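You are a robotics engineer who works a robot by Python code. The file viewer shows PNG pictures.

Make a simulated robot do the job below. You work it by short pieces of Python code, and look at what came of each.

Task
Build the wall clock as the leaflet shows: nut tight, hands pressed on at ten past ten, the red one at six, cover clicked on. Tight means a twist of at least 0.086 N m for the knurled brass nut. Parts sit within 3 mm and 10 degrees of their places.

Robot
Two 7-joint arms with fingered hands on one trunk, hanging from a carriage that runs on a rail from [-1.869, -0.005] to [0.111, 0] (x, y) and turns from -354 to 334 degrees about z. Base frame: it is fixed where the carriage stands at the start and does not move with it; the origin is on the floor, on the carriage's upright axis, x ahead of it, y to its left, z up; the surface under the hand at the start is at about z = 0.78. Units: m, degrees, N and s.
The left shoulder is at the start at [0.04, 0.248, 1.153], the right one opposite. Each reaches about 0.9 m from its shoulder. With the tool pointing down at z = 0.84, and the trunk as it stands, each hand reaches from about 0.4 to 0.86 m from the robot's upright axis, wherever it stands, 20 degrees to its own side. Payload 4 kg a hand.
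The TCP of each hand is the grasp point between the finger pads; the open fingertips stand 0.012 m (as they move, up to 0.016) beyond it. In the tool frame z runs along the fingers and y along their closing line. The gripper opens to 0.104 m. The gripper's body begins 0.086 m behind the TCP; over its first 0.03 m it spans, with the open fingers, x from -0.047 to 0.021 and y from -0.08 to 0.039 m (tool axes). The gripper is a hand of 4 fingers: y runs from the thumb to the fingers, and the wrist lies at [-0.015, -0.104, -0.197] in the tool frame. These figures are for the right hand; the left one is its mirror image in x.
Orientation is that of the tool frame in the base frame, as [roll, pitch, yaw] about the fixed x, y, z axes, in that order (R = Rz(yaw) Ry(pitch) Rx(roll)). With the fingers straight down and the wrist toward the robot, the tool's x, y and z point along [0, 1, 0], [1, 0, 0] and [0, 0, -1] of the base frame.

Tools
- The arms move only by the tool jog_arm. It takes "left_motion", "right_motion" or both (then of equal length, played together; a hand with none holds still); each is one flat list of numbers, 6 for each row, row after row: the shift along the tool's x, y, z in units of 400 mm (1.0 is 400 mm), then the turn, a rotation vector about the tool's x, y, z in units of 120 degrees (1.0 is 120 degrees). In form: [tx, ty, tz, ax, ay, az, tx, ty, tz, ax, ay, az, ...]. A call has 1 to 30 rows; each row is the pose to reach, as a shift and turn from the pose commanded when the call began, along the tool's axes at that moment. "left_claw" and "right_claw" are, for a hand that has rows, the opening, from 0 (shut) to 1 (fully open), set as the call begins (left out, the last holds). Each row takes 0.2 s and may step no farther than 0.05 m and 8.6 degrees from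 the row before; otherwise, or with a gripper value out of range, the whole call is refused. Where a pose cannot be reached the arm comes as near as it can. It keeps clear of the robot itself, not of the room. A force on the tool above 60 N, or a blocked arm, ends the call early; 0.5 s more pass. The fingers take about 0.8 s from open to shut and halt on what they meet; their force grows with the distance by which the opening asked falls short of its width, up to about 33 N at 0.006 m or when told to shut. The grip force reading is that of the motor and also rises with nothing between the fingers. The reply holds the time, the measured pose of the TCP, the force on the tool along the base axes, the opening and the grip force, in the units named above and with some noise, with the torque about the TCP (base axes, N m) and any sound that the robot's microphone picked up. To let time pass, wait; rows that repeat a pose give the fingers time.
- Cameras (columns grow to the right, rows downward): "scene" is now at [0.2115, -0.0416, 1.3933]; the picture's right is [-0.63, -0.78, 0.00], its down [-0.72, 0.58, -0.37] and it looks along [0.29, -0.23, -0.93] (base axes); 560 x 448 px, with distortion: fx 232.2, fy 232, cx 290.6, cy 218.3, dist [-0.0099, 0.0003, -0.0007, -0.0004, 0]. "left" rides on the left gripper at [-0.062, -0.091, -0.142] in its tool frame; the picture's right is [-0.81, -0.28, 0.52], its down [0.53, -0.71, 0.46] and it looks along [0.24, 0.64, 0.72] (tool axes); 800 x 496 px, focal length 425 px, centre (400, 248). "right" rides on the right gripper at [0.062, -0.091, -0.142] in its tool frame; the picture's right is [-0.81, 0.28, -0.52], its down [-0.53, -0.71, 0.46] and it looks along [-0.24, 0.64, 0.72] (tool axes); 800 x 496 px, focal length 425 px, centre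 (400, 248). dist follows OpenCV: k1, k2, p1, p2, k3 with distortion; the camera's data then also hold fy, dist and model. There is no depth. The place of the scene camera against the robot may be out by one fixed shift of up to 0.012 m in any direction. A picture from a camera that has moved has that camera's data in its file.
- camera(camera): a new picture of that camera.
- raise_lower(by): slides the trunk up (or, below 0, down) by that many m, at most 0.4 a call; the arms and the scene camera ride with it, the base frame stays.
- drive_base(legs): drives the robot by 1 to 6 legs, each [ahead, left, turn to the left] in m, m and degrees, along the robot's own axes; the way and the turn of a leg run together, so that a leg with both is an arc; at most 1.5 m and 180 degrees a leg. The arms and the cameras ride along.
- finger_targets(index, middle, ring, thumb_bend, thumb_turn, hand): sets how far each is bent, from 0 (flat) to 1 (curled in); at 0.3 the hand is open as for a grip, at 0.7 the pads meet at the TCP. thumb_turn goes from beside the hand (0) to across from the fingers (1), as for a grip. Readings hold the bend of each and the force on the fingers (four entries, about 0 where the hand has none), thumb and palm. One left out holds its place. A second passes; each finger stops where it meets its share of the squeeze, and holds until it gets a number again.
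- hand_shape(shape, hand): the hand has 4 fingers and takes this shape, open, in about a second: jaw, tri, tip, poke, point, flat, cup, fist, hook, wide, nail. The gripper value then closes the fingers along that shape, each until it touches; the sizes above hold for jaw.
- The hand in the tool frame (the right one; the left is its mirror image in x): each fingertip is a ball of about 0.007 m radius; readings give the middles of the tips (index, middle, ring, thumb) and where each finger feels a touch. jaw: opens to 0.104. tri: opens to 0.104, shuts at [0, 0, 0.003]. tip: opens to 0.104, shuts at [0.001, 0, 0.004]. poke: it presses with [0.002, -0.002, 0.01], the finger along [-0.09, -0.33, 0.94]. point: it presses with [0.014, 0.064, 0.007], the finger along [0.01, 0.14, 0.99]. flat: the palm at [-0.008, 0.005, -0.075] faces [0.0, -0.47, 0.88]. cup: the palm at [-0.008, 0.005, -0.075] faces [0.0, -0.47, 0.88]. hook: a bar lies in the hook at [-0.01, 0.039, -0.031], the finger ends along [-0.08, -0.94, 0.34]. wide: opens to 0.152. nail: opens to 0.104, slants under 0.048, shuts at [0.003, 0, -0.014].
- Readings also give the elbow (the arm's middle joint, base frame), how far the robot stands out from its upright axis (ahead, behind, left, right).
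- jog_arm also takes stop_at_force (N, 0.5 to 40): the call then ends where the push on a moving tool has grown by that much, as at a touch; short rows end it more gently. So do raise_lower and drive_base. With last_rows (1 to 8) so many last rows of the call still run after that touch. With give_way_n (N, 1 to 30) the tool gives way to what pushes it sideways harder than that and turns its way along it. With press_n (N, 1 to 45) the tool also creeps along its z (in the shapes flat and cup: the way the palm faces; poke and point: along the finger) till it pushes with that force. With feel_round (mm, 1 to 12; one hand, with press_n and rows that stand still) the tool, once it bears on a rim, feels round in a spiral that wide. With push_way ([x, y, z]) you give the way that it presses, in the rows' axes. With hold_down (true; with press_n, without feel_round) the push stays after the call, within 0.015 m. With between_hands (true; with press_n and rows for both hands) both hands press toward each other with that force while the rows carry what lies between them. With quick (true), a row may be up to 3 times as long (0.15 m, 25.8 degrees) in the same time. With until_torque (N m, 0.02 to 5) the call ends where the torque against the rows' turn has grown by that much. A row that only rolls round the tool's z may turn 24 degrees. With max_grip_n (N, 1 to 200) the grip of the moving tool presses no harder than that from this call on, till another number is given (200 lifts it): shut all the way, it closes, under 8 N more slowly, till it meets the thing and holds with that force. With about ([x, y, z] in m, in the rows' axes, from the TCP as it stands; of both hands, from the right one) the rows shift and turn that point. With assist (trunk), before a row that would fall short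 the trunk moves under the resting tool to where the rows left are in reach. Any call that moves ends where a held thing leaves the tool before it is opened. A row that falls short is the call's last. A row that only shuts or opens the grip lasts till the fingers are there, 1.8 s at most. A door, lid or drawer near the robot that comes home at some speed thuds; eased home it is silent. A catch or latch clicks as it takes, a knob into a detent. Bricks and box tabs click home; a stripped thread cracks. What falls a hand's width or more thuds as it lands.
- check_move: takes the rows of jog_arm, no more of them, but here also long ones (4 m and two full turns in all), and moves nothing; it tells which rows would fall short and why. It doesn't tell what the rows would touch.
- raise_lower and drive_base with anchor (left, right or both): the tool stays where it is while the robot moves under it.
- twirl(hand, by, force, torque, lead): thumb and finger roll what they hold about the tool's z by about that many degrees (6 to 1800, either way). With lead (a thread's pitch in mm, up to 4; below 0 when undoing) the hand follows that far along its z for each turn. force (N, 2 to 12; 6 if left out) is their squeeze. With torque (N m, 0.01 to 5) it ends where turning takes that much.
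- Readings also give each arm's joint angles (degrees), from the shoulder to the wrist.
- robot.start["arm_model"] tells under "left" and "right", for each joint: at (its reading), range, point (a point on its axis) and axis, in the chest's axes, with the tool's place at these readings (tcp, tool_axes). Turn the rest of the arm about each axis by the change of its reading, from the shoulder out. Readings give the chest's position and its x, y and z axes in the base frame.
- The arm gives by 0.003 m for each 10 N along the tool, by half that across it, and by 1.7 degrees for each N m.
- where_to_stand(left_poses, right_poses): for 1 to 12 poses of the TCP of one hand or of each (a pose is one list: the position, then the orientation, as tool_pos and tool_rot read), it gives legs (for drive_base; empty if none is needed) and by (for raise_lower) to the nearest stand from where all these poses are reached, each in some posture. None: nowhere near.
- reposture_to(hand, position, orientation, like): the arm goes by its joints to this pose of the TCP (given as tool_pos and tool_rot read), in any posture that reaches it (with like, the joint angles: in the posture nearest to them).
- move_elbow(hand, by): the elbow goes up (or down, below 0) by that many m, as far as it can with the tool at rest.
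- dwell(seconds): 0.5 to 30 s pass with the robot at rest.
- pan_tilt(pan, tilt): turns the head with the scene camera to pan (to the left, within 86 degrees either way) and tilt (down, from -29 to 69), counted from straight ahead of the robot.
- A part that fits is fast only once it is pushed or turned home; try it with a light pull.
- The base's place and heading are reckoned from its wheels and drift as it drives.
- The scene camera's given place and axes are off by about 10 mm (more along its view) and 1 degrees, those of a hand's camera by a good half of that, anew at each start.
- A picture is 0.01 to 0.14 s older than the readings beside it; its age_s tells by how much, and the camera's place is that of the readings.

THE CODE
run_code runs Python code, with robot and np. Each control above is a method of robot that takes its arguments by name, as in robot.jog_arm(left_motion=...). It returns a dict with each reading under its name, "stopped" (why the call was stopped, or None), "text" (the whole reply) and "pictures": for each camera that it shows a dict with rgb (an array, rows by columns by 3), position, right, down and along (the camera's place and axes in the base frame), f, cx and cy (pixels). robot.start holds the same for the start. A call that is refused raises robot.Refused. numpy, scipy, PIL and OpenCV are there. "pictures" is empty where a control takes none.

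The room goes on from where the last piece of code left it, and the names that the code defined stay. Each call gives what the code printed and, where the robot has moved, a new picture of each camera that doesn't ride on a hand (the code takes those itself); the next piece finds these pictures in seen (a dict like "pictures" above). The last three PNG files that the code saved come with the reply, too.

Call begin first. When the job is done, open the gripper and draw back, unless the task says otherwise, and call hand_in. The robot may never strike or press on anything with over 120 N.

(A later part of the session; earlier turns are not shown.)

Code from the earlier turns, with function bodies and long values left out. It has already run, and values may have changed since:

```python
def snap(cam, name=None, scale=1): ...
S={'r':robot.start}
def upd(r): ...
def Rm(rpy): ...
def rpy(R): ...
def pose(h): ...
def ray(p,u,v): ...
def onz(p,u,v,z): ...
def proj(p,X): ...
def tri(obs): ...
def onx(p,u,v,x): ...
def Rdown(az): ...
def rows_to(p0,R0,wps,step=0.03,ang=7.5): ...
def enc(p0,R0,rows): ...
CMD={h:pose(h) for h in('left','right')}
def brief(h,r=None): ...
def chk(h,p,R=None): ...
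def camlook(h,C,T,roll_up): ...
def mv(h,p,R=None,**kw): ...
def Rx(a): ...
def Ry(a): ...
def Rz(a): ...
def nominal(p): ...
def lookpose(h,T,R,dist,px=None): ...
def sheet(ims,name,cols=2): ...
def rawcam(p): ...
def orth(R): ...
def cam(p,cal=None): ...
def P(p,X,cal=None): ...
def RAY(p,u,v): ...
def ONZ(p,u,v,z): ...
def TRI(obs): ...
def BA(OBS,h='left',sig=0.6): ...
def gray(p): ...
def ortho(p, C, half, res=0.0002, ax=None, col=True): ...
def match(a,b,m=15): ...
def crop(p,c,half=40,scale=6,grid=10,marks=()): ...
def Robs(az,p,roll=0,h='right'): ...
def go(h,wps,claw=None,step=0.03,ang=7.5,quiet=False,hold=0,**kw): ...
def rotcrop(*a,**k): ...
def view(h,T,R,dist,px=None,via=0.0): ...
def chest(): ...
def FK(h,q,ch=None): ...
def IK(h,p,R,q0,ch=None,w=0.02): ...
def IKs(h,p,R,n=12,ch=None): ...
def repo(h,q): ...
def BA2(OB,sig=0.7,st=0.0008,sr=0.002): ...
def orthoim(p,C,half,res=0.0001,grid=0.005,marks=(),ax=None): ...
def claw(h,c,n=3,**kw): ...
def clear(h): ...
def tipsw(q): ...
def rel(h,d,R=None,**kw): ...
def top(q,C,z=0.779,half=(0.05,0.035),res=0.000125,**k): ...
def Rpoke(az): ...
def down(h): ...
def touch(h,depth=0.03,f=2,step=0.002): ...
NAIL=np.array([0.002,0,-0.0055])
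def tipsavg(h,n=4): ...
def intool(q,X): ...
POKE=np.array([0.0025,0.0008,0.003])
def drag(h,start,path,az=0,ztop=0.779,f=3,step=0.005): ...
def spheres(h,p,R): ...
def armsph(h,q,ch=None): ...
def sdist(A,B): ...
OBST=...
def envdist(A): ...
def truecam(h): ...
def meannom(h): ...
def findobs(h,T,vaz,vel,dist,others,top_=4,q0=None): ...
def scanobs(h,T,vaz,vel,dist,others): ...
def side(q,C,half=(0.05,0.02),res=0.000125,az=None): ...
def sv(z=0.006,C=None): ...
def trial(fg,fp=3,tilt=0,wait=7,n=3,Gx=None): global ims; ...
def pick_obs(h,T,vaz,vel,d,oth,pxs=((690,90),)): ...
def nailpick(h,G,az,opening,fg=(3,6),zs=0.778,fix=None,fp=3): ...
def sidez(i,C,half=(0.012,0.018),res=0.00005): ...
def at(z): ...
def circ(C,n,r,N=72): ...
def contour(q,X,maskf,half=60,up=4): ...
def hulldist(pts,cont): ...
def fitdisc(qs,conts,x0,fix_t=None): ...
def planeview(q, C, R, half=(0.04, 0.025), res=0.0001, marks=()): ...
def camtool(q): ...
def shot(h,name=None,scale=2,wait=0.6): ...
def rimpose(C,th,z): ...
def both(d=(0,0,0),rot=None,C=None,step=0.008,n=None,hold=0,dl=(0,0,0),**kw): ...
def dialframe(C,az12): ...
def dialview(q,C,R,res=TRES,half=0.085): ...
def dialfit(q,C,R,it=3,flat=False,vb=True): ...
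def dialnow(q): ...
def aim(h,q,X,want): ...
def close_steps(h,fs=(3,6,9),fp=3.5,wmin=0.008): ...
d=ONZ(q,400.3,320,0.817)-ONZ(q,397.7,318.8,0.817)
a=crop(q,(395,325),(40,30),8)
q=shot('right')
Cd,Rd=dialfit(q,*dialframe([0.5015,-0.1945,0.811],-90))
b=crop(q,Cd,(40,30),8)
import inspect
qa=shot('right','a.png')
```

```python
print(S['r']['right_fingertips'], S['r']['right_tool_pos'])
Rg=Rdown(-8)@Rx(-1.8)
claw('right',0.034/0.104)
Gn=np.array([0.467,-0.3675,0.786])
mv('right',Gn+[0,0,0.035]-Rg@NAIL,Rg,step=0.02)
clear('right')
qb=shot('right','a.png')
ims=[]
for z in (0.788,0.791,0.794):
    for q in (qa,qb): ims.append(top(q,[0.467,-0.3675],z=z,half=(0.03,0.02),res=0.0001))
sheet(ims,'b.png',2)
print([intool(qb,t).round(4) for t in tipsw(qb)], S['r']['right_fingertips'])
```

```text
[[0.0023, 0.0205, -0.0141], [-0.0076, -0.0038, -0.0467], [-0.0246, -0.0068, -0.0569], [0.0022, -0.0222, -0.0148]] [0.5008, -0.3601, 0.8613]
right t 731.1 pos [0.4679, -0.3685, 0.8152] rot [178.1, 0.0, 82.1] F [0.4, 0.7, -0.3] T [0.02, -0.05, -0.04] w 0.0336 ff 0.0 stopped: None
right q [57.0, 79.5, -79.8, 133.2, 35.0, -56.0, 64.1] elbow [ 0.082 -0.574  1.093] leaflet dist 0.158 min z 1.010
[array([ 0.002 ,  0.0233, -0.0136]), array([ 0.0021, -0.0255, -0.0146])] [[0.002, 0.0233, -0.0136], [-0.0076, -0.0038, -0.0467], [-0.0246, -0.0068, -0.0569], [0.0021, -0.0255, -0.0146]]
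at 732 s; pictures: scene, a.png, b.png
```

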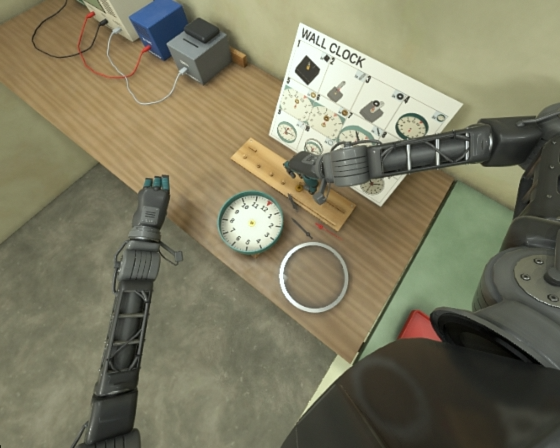

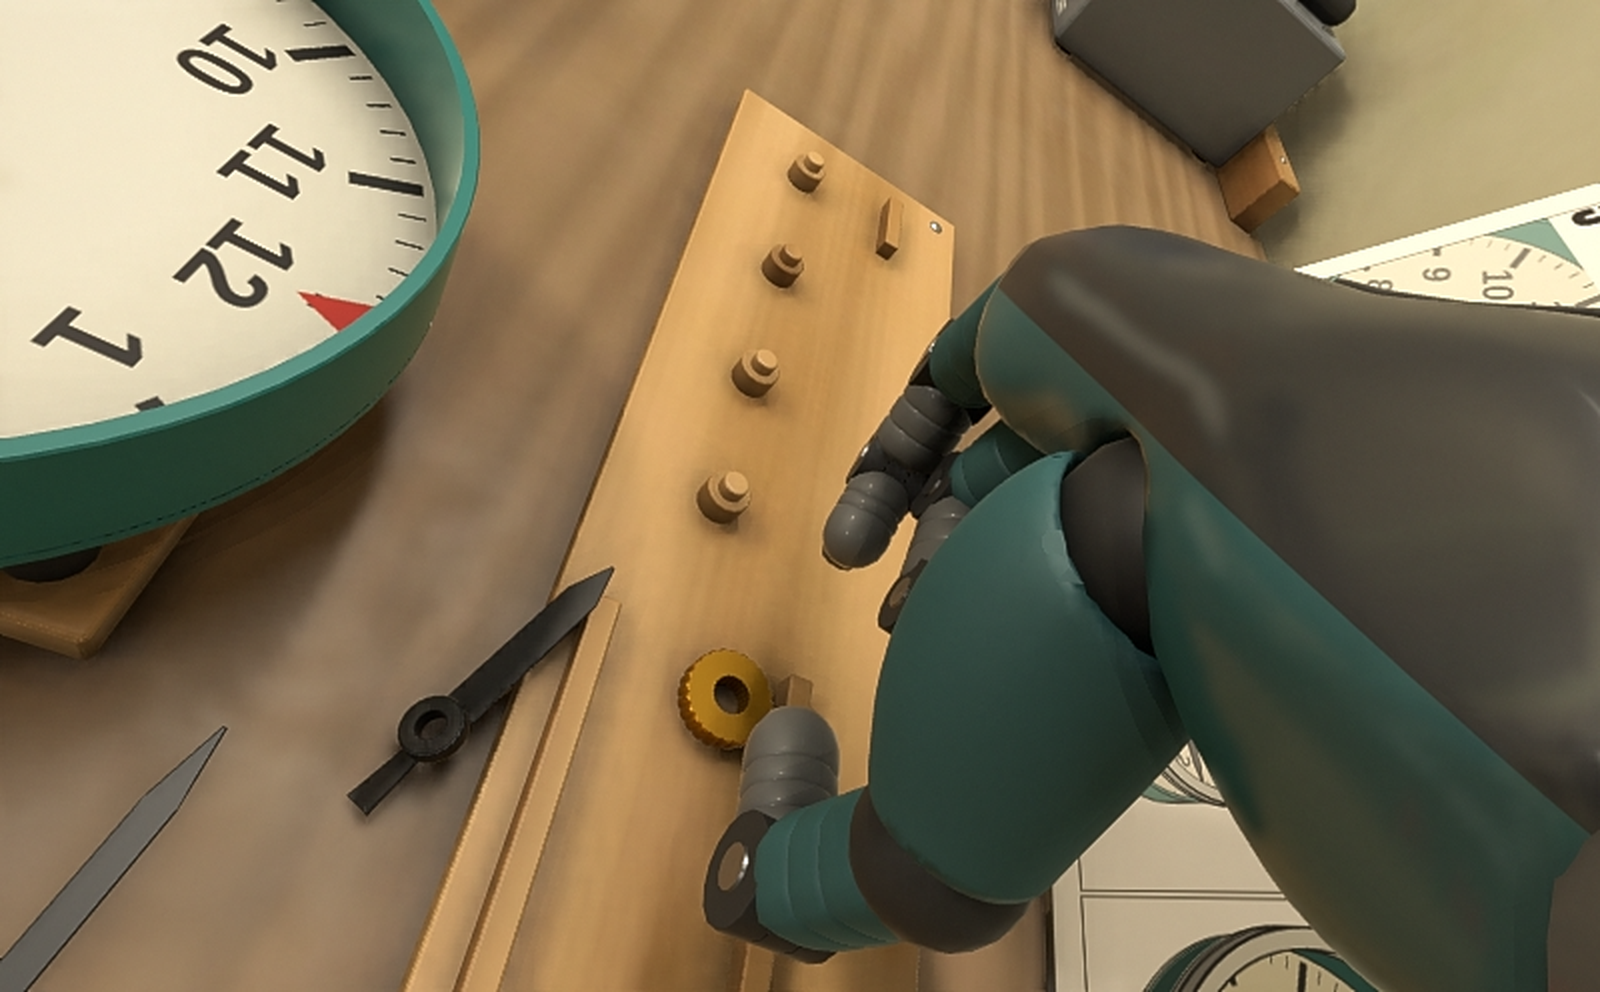

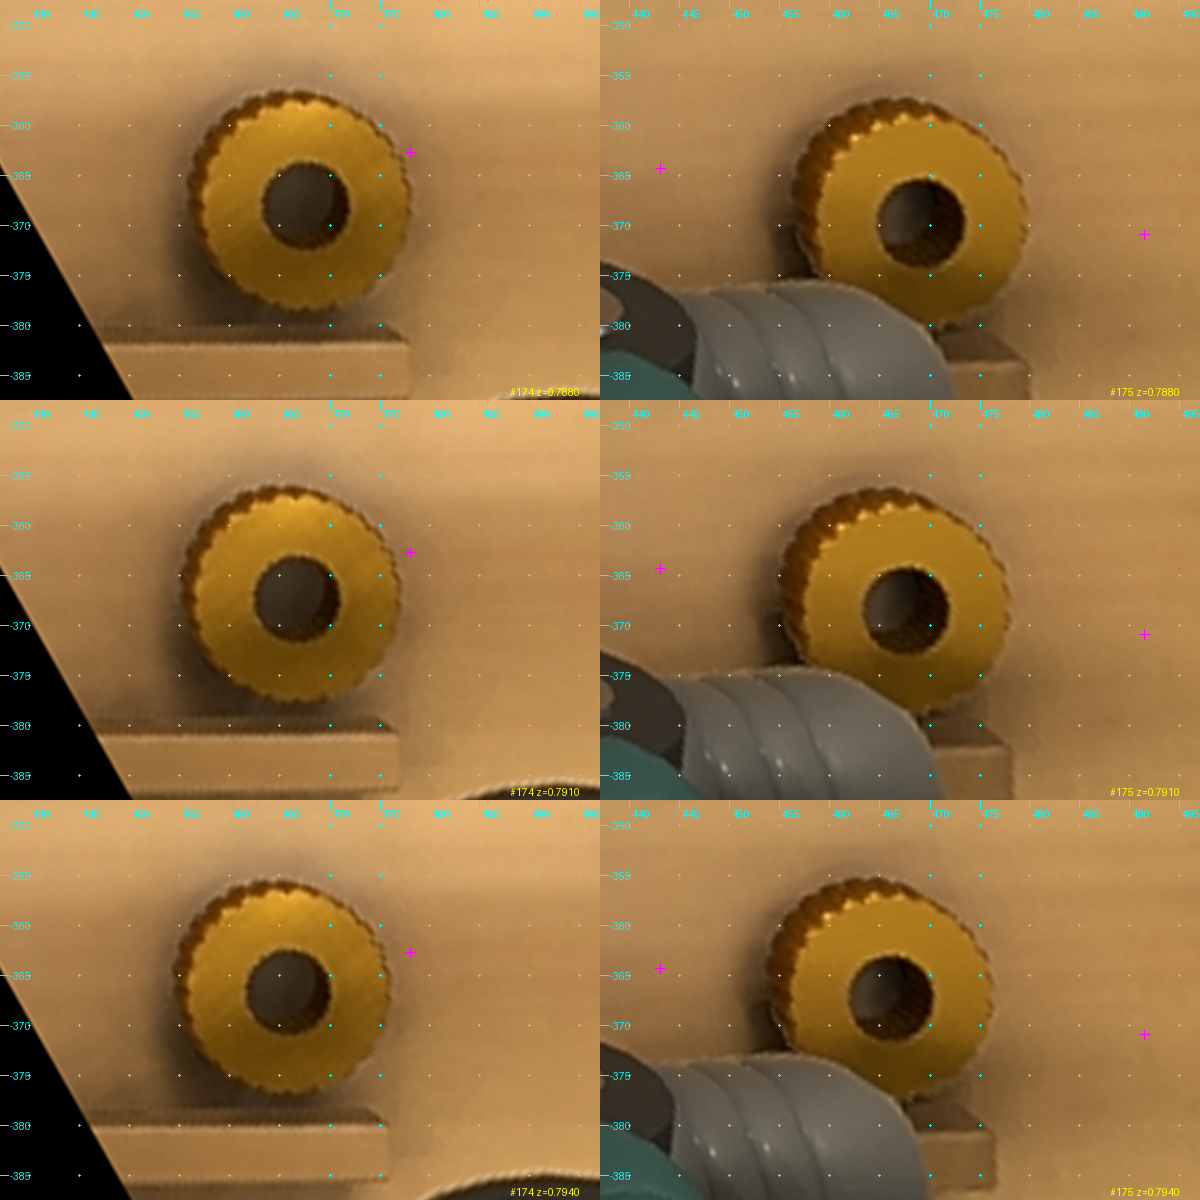

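```python
Gn=np.array([0.4672,-0.3683,0.786])
mv('right',Gn+[0,0,0.008]-Rg@NAIL,Rg,step=0.008)
qc=shot('right')
ims=[top(qc,Gn,z=0.7912,half=(0.04,0.025),res=0.0001)]
print(intool(qc,[0.4672,-0.3683,0.7912]))
ims[0].save('a.png')
crop(qc,Gn,(120,100),4).save('b.png')
```

```text
right t 732.9 pos [0.4679, -0.3713, 0.789] rot [178.2, 0.0, 82.2] F [-0.1, 0.3, -0.1] T [0.0, 0.0, 0.02] w 0.0336 ff 0.0 stopped: None
[ 0.0036 -0.0003 -0.0025]
at 734 s; pictures: scene, a.png, b.png
```

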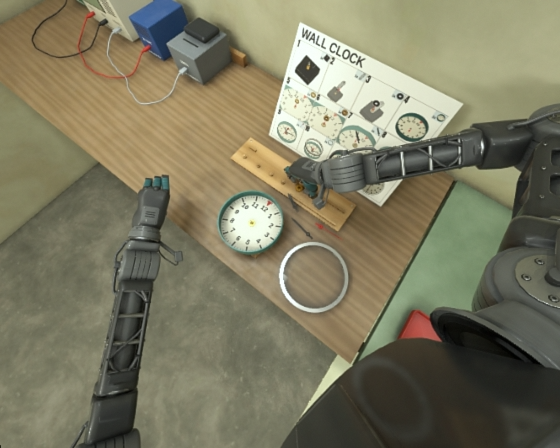

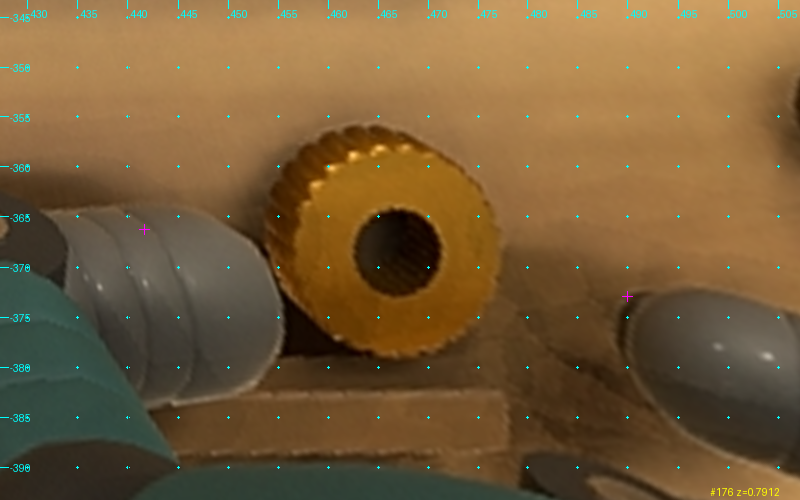

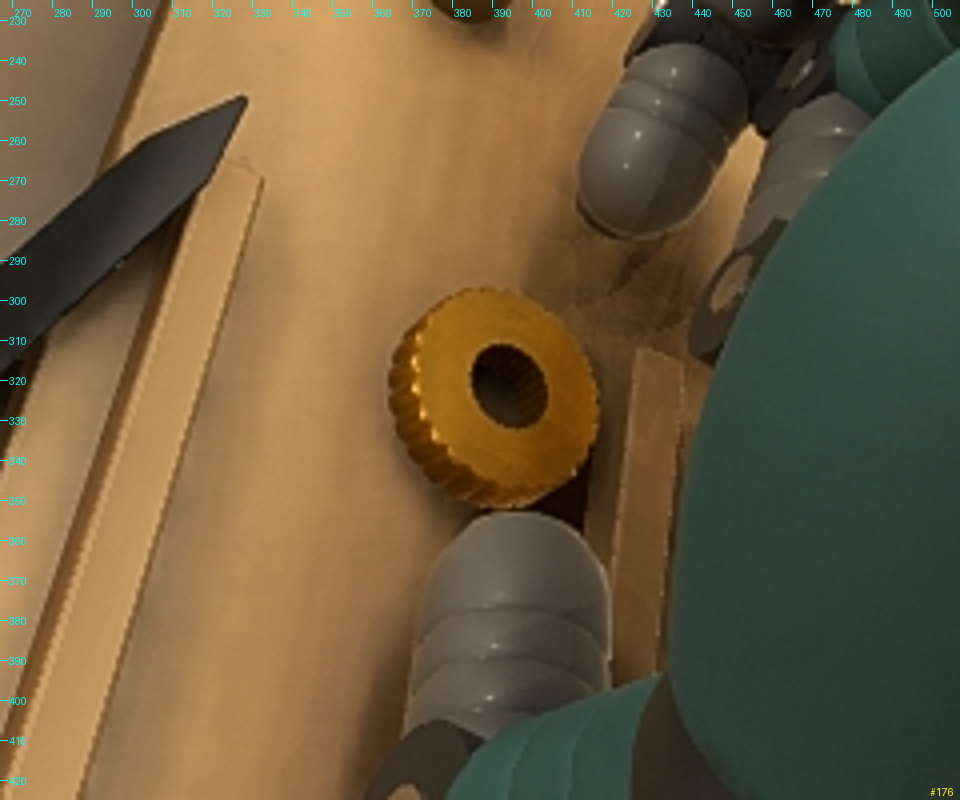

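```python
d=aim('right',qc,[0.4669,-0.3685,0.7912],(0.0024,-0.001))
rel('right',d,quiet=True)
touch('right',0.014,f=2.5)
r=go('right',[CMD['right']],hold=2,press_n=3,quiet=True);print(r['right_finger forces'],r['right_tool_pos'])
close_steps('right',(3,6,9),3.0,0.012)
brief('right')
qd=shot('right')
crop(qd,Gn,(120,100),4).save('b.png')
top(qd,Gn,z=0.7912,half=(0.04,0.025),res=0.0001).save('a.png')
print(S['r']['right_fingertips'])
```

```text
shift [0.5826 0.8936 0.    ]
  !! ["stopped in row 6 (right hand): the force on the tool changed by as much as was asked; the commanded pose now lies on the row's line, as far along as the tool got"]
right t 735.7 pos [0.4684, -0.3691, 0.7818] rot [178.2, 0.0, 82.2] F [-0.1, 0.2, 1.2] T [0.01, -0.02, 0.05] w 0.034 ff 0.1 stopped: True
[0.3, 0.0, 0.0, 0.1, 1.5, 0.1] [0.4692, -0.37, 0.7823]
w 0.0158 [4.3, 0.1, 0.1, 0.0, 4.7, 0.0]
w 0.0138 [6.7, 0.0, 0.0, 0.1, 7.5, 0.0]
w 0.0138 [9.6, 0.0, 0.0, 0.0, 10.5, 0.1]
right t 742.0 pos [0.4686, -0.3705, 0.7821] rot [178.2, 0.0, 82.2] F [-0.3, -0.2, 2.6] T [0.03, 0.02, -0.01] w 0.0138 ff 9.0 stopped: None
[[0.003, 0.0152, -0.0131], [-0.0079, -0.0022, -0.0596], [-0.0255, -0.0038, -0.065], [0.0025, -0.0165, -0.0146]]
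at 743 s; pictures: scene, b.png, a.png
```

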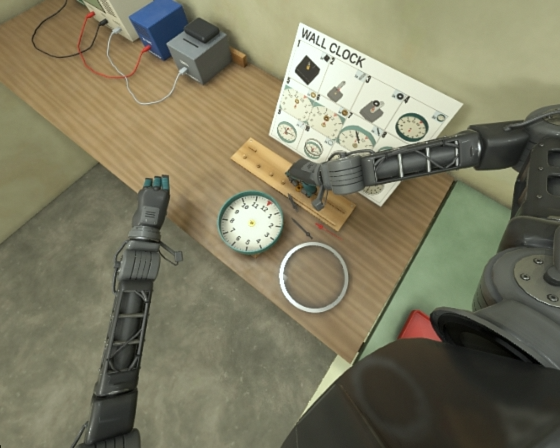

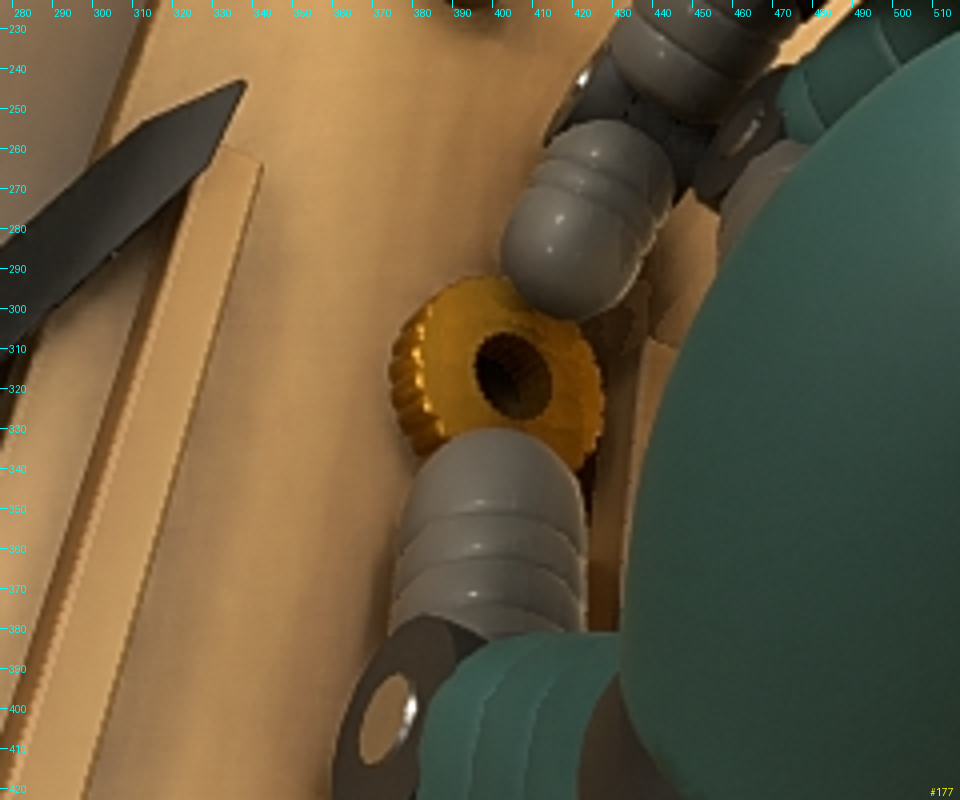

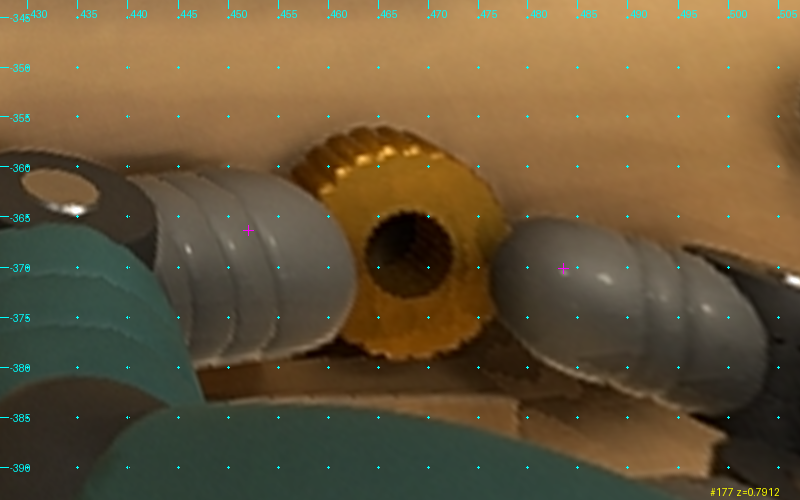

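```python
HN=intool(qd,[0.4681,-0.3687,0.7912]);print(HN)
rel('right',[0,0,0.012],step=0.006,quiet=True)
rel('right',[0,0.0,0.008],step=0.008)
qe=shot('right',wait=0.3)
X=qe['tp']+qe['tR']@HN
ims=[crop(q,(403,315),(45,40),6) for q in (qd,qe)]
sheet(ims,'a.png')
print(S['r']['right_fingertips'],S['r']['right_finger forces'])
```

```text
[ 0.0024 -0.0005 -0.0092]
right t 743.8 pos [0.4694, -0.37, 0.8012] rot [178.1, 0.1, 82.1] F [-0.4, 0.1, -0.1] T [0.02, 0.03, 0.0] w 0.0137 ff 9.5 stopped: None
[[0.003, 0.0152, -0.0131], [-0.0079, -0.0022, -0.0596], [-0.0255, -0.0038, -0.065], [0.0026, -0.0176, -0.0146]] [8.9, 0.2, 0.0, 0.0, 9.1, 0.0]
at 744 s; pictures: scene, a.png
```

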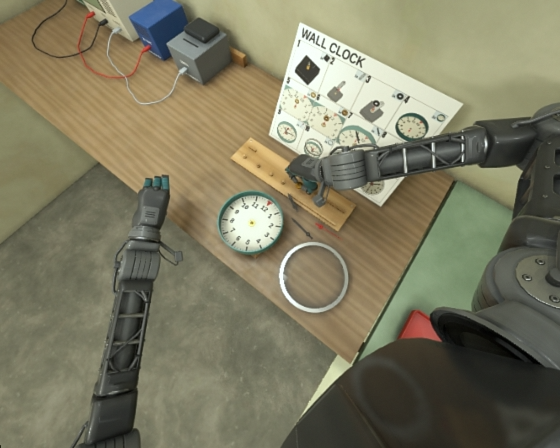

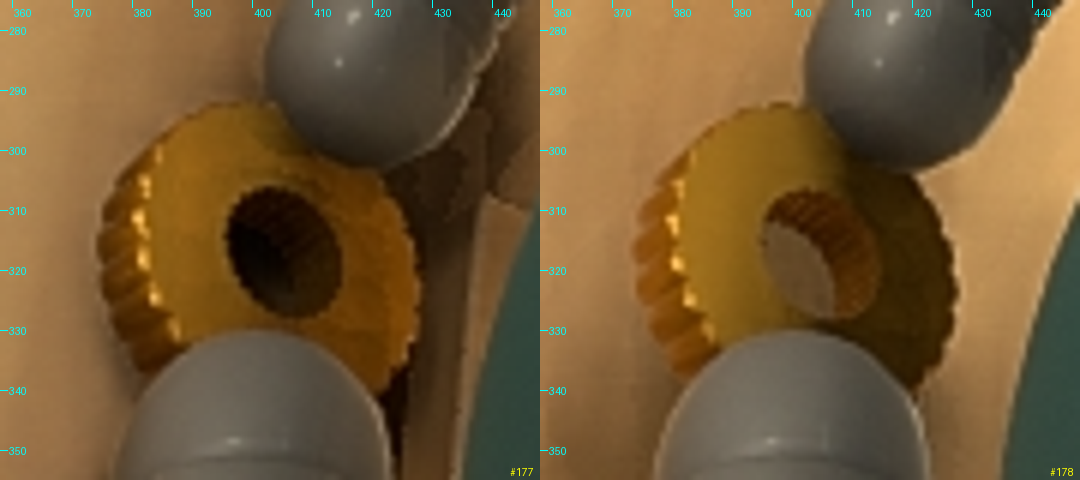

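```python
def Rn(az): return Rdown(az)@Rx(-1.8)
def nutpose(xy,ztop,az,H=None):
    R=Rn(az);return np.array([xy[0],xy[1],ztop])-R@(HN if H is None else H),R
AX=np.array([0.502,-0.1962])
go('right',[nutpose([0.468,-0.36],0.858,-8),nutpose(AX,0.858,20),nutpose(AX,0.841,20)],step=0.025)
qf=shot('right','a.png',wait=0.4)
Cd,Rd=dialfit(qf,*dialframe([0.5015,-0.1945,0.811],-90))
print(Cd, qf['tp']+qf['tR']@HN)
crop(qf,(395,325),(60,60),8,marks=[[Cd[0],Cd[1],z] for z in (0.8115,0.818,0.8225,0.827,0.830)]).save('b.png')
```

```text
right t 746.8 pos [0.504, -0.196, 0.831] rot [178.1, 0.0, 109.8] F [0.0, 0.4, 0.4] T [0.01, -0.02, -0.01] w 0.0138 ff 8.8 stopped: None
dial [ 0.5015 -0.1942  0.8107] 12 at az -90.3 normal [-0.32 -0.03] n 6 rms 0.05
[ 0.5015 -0.1942  0.8107] [ 0.502  -0.1941  0.8393]
at 747 s; pictures: scene, a.png, b.png
```

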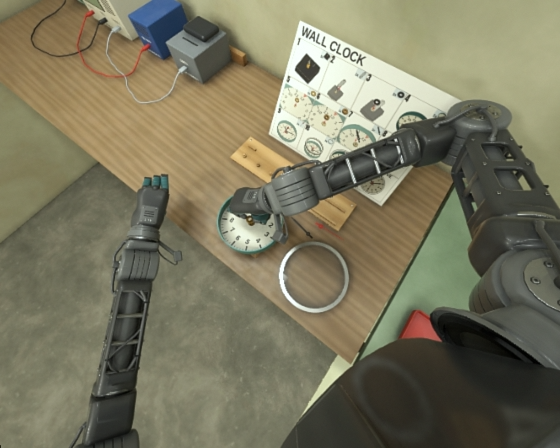

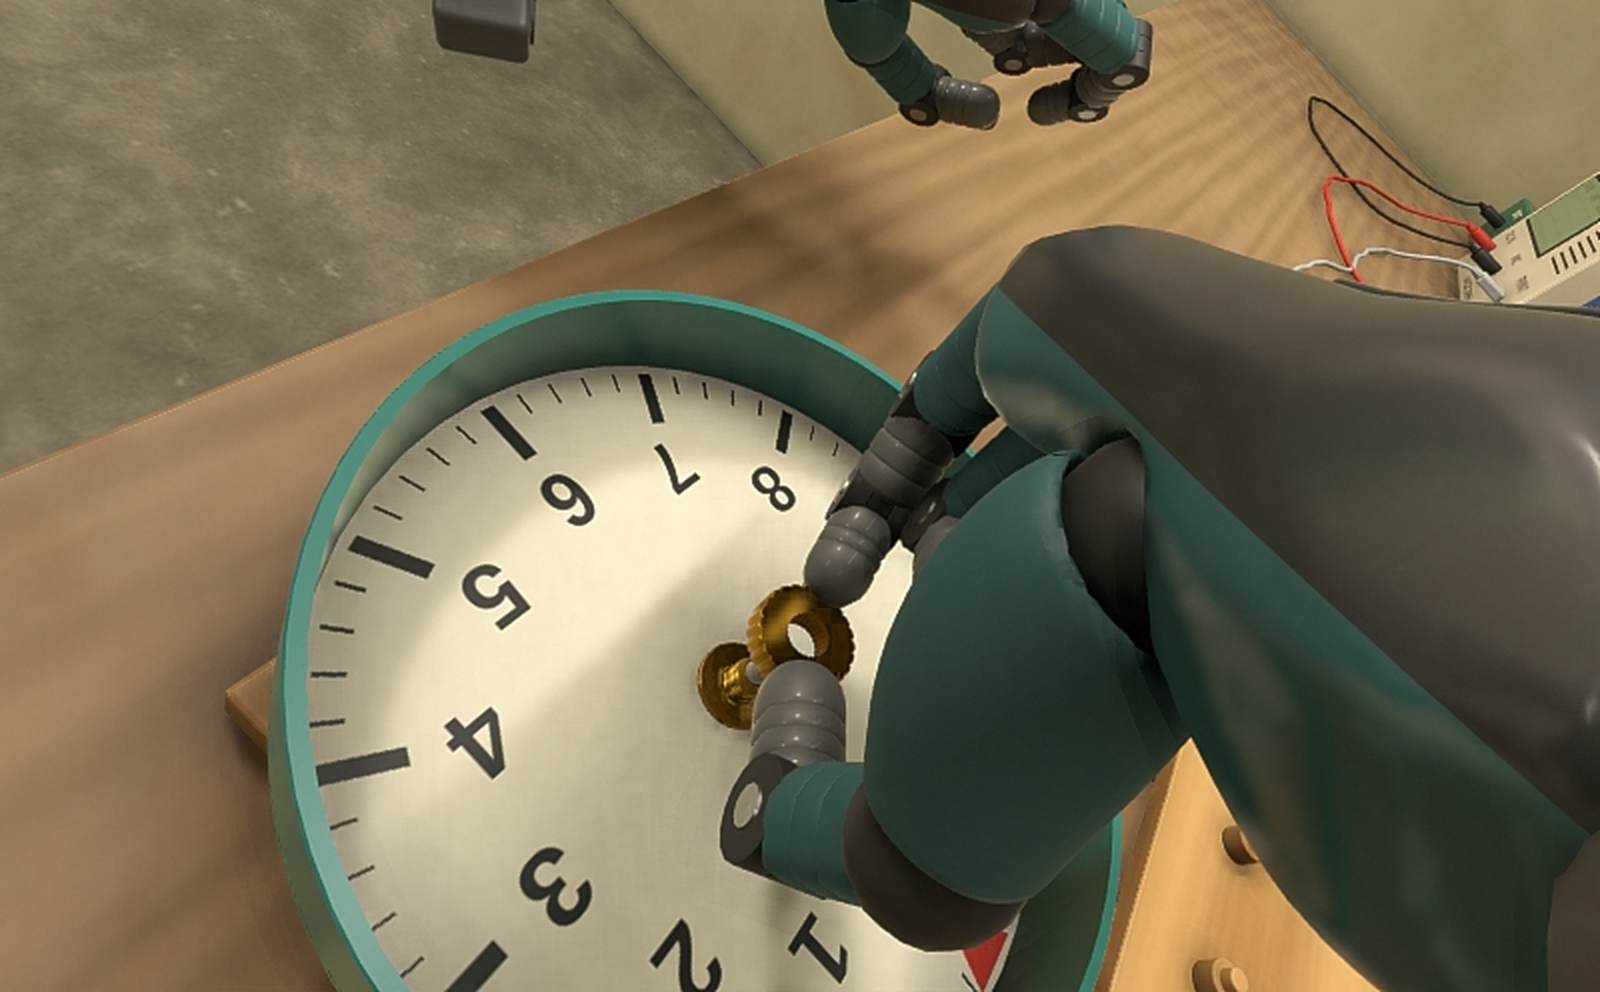

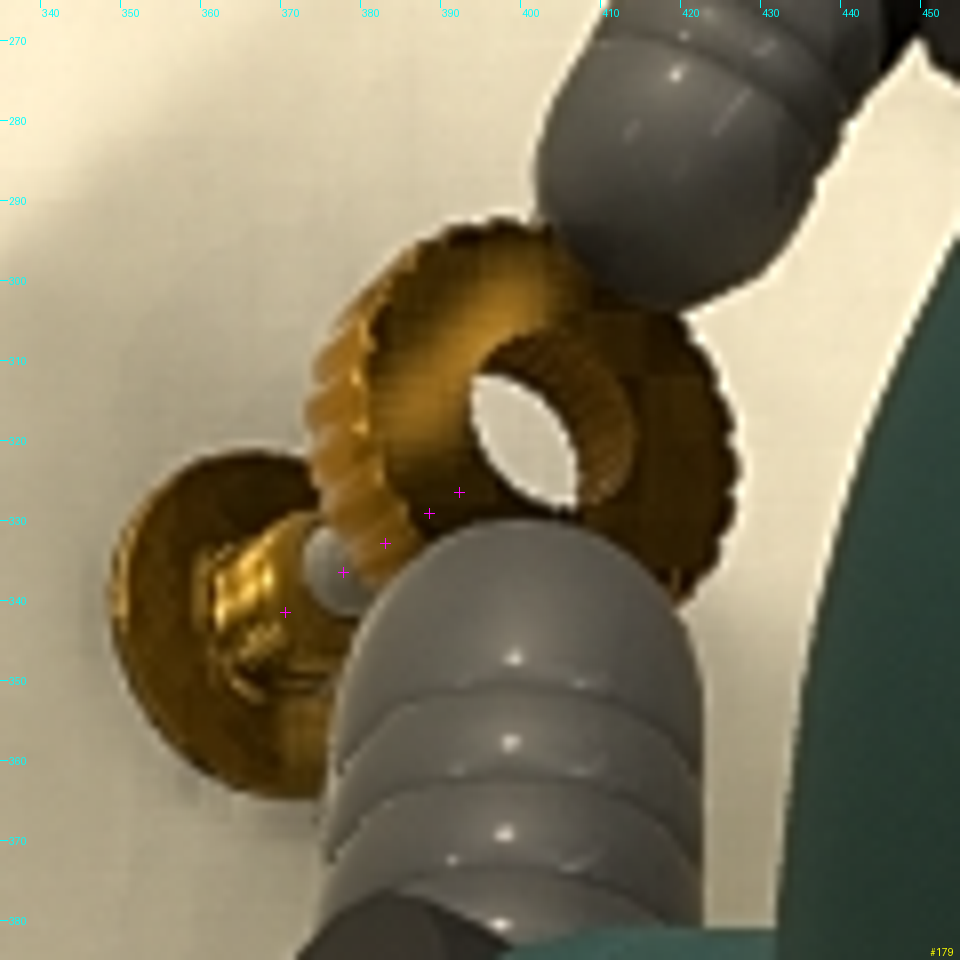

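```python
def holefit(q,c0,z,r,half=0.007):
    return None
rel('right',[0,0,-0.0105],step=0.003)
qg=shot('right',wait=0.4)
Cd,Rd=dialfit(qg,Cd,Rd)
Xn=qg['tp']+qg['tR']@HN;print(Xn)
crop(qg,(400,322),(45,45),10,marks=[[Cd[0],Cd[1],z] for z in (0.8115,0.818,0.8225,0.827,0.830)]+[circ(Xn,[0,0,1],0.0043,36),circ(Xn,[0,0,1],0.0102)]).save('b.png')
```

```text
right t 748.6 pos [0.5035, -0.1964, 0.8188] rot [178.1, -0.1, 109.9] F [0.2, -0.7, 0.3] T [0.01, -0.02, -0.01] w 0.0138 ff 9.1 stopped: None
dial [ 0.5017 -0.1968  0.8109] 12 at az -90.4 normal [-0.28 -0.01] n 6 rms 0.06
[ 0.5026 -0.1964  0.8287]
at 749 s; pictures: scene, b.png
```

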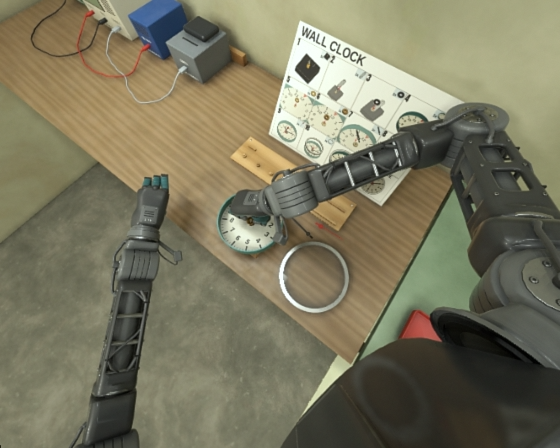

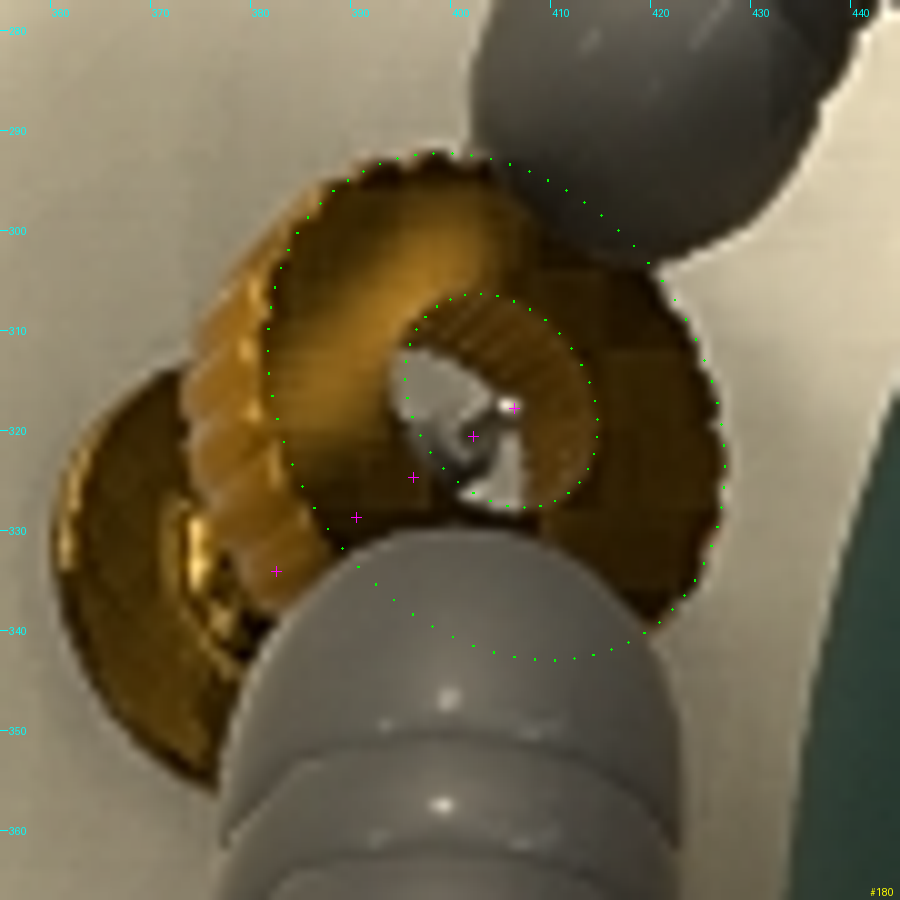

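```python
HN=HN+[0.0003,-0.0001,0]
rel('right',[-0.0007,-0.0003,-0.002],step=0.003,quiet=True)
r=touch('right',0.013,f=2.5,step=0.0015)
r=go('right',[CMD['right']],hold=3,press_n=2.5,push_way=down('right'))
qh=shot('right',wait=0.4)
Cd,Rd=dialfit(qh,Cd,Rd)
Xn=qh['tp']+qh['tR']@HN;print(Xn)
crop(qh,(400,322),(45,45),10,marks=[[Cd[0],Cd[1],z] for z in (0.8115,0.818,0.8225,0.827,0.830)]+[circ(Xn,[0,0,1],0.0043,36),circ(Xn,[0,0,1],0.0102)]).save('b.png')
print(S['r']['right_finger forces'])
```

```text
!! ["stopped in row 7 (right hand): the force on the tool changed by as much as was asked; the commanded pose now lies on the row's line, as far along as the tool got"]
right t 751.7 pos [0.5032, -0.1965, 0.8106] rot [178.1, -0.1, 109.9] F [-0.4, -0.1, 0.0] T [0.04, -0.04, -0.01] w 0.0138 ff 9.3 stopped: True
right t 752.6 pos [0.5032, -0.1965, 0.8104] rot [178.0, -0.1, 109.9] F [-0.4, 0.1, 3.5] T [-0.02, -0.01, -0.02] w 0.0141 ff 8.9 stopped: None
dial [ 0.5008 -0.1955  0.8097] 12 at az -90.3 normal [-0.25  0.04] n 6 rms 0.06
[ 0.501  -0.1953  0.8182]
[10.8, 0.1, 0.0, 0.0, 11.4, 0.1]
at 753 s; pictures: scene, b.png
```

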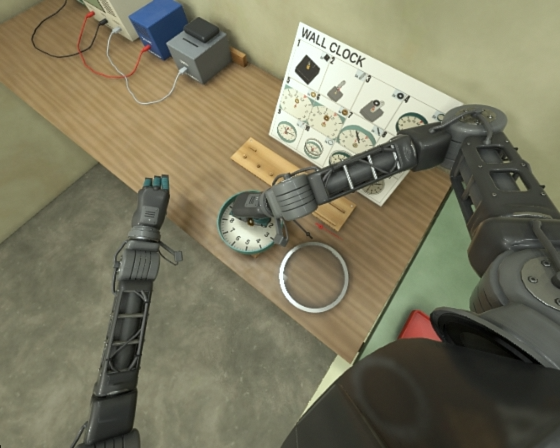

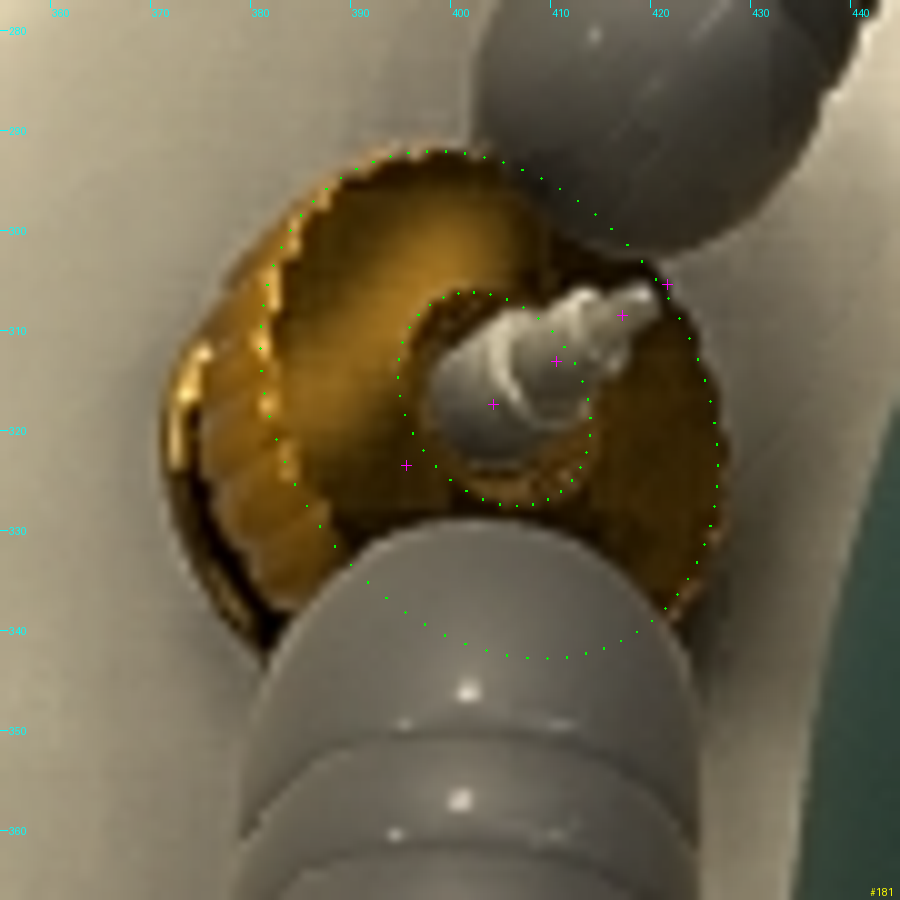

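```python
def curaz(h): 
    R=CMD[h][1];return np.degrees(np.arctan2(R[1,1],R[0,1]))
def turn(h,da,H,step=7.5,**kw):
    p,R=CMD[h];C=p+R@H;n=int(np.ceil(abs(da)/step));w=[]
    for k in range(1,n+1):
        Rk=Rz(da*k/n)@R;w.append((C-Rk@H,Rk))
    return go(h,w,ang=8.5,**kw)
for k in range(3):
    r=turn('right',-25,HN,press_n=2.5,push_way=down('right'),hold=2)
    print(r['right_finger forces'])
qi=shot('right','a.png',wait=0.3)
Cd,Rd=dialfit(qi,Cd,Rd)
Xn=qi['tp']+qi['tR']@HN;print(Xn)
crop(qi,(400,322),(45,45),10,marks=[circ(Xn,[0,0,1],0.0043,36),circ(Xn,[0,0,1],0.0102)]).save('b.png')
clear('right')
```

```text
right t 754.6 pos [0.5028, -0.198, 0.8111] rot [178.1, 0.3, 84.7] F [-0.7, 0.3, 3.2] T [-0.04, -0.03, 0.02] w 0.0142 ff 9.0 stopped: None
[10.6, 0.0, 0.0, 0.0, 11.9, 0.1]
right t 756.0 pos [0.5009, -0.198, 0.8094] rot [177.9, -0.2, 59.9] F [-1.1, 0.4, 3.3] T [-0.02, 0.02, -0.03] w 0.0142 ff 8.9 stopped: None
[11.1, 0.1, 0.0, 0.0, 12.3, 0.0]
right t 757.4 pos [0.5017, -0.1969, 0.8109] rot [177.9, -0.1, 35.0] F [-1.5, 0.4, 0.8] T [0.01, 0.01, 0.02] w 0.0137 ff 9.1 stopped: None
[8.2, 0.0, 0.1, 0.0, 10.7, 0.0]
dial [ 0.5016 -0.1964  0.8103] 12 at az -90.4 normal [-0.35 -0.  ] n 6 rms 0.05
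[ 0.5015 -0.197   0.8195]
right q [64.7, 30.5, -88.2, 119.9, 33.5, -115.1, 122.6] elbow [ 0.308 -0.448  1.01 ] leaflet dist 0.155 min z 1.004
at 758 s; pictures: scene, a.png, b.png
```

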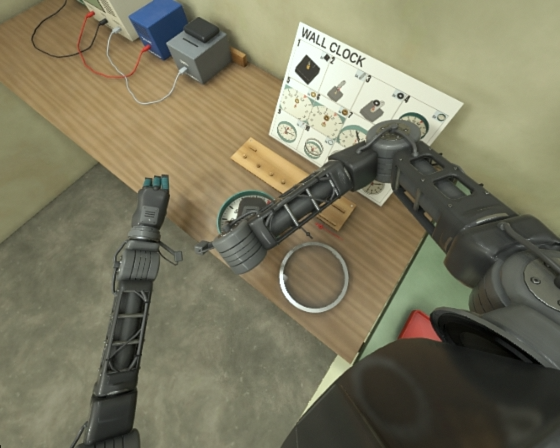

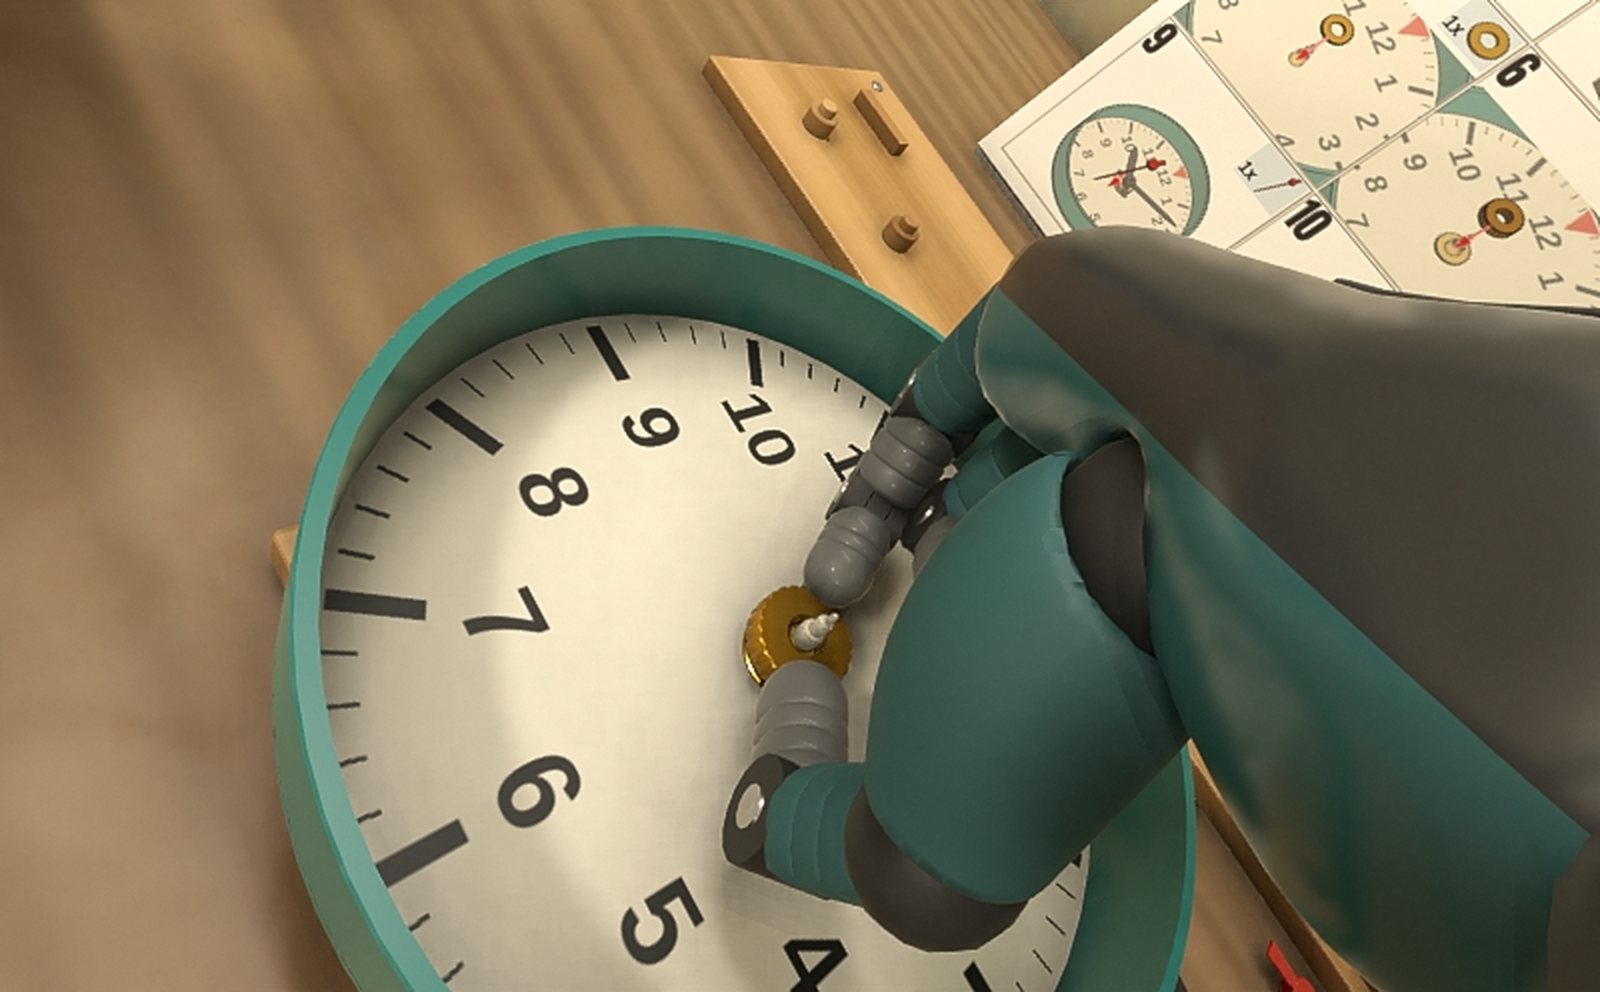

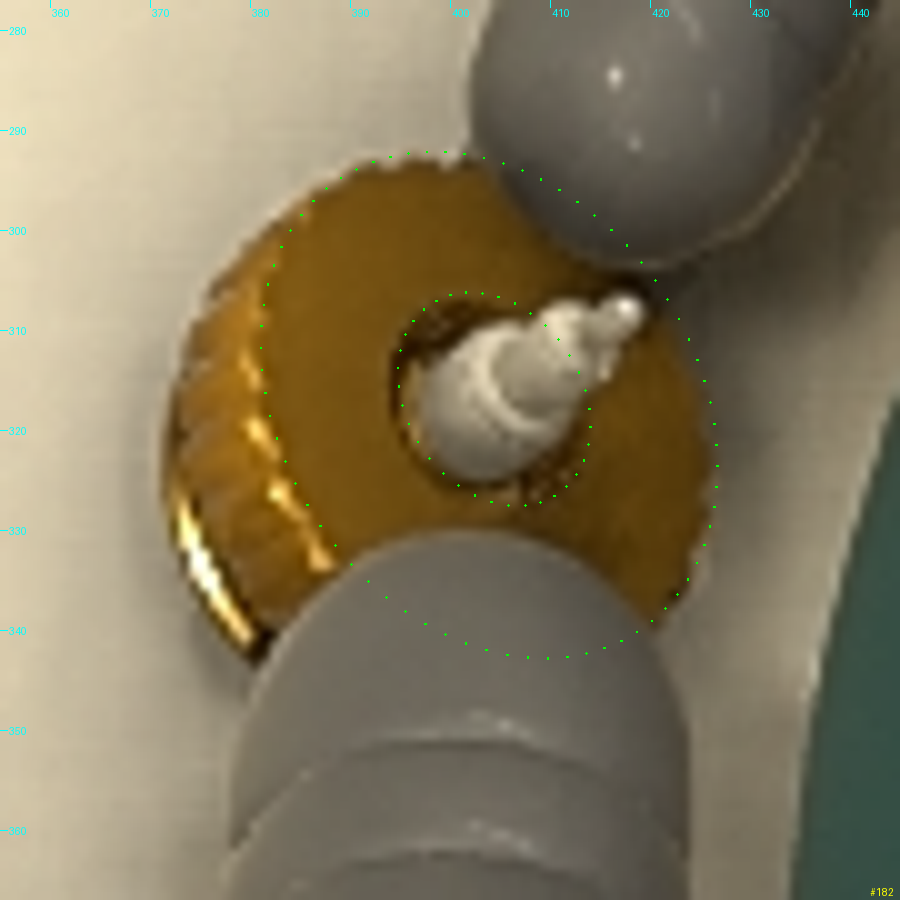

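```python
claw('right',0.024/0.104,n=4)
print(S['r']['right_grip_width'],S['r']['right_finger forces'])
r=turn('right',75,HN,hold=1)
qj=shot('right',wait=0.4)
Cd,Rd=dialfit(qj,Cd,Rd)
Xn=qj['tp']+qj['tR']@HN;print(Xn)
def nutim(q,Cd,dz,sc=10):
    X=np.array([Cd[0],Cd[1],Cd[2]+dz])
    return crop(q,X,(40,40),sc,marks=[circ(X,[0,0,1],0.0043,36),circ(X,[0,0,1],0.0102)]+[[Cd[0],Cd[1],Cd[2]+0.019]])
nutim(qj,Cd,0.0085).save('b.png')
clear('right')
A=[spheres('right',*CMD['right']),armsph('right',S['r']['right_joint angles'])] if 1 else None
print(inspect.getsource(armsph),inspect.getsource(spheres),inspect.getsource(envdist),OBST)
```

```text
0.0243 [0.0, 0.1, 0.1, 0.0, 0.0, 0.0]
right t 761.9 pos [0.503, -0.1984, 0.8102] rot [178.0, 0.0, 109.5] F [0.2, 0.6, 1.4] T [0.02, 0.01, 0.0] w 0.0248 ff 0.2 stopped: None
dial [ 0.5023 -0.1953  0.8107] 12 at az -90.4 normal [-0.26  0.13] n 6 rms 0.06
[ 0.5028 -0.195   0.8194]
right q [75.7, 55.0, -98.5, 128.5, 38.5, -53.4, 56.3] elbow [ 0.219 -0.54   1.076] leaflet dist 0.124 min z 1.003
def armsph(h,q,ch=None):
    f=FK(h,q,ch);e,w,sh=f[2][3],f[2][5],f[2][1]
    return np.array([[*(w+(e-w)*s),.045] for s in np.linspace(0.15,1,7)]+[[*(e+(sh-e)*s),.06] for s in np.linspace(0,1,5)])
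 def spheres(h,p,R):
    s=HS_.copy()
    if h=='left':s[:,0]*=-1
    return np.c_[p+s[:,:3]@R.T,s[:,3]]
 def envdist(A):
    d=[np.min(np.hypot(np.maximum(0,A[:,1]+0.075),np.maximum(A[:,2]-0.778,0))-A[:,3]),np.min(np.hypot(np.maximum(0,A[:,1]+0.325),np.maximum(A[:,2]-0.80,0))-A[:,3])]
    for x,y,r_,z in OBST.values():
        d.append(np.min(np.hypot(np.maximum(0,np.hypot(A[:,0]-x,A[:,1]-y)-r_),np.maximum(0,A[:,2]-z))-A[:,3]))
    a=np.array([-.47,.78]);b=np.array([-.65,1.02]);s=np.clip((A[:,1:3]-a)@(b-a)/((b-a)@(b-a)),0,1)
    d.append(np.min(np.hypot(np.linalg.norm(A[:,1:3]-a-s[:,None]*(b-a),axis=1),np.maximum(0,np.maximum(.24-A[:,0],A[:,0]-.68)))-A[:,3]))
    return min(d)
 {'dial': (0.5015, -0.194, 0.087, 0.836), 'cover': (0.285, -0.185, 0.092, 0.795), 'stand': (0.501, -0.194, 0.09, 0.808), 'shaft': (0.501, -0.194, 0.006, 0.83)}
at 762 s; pictures: scene, b.png
```

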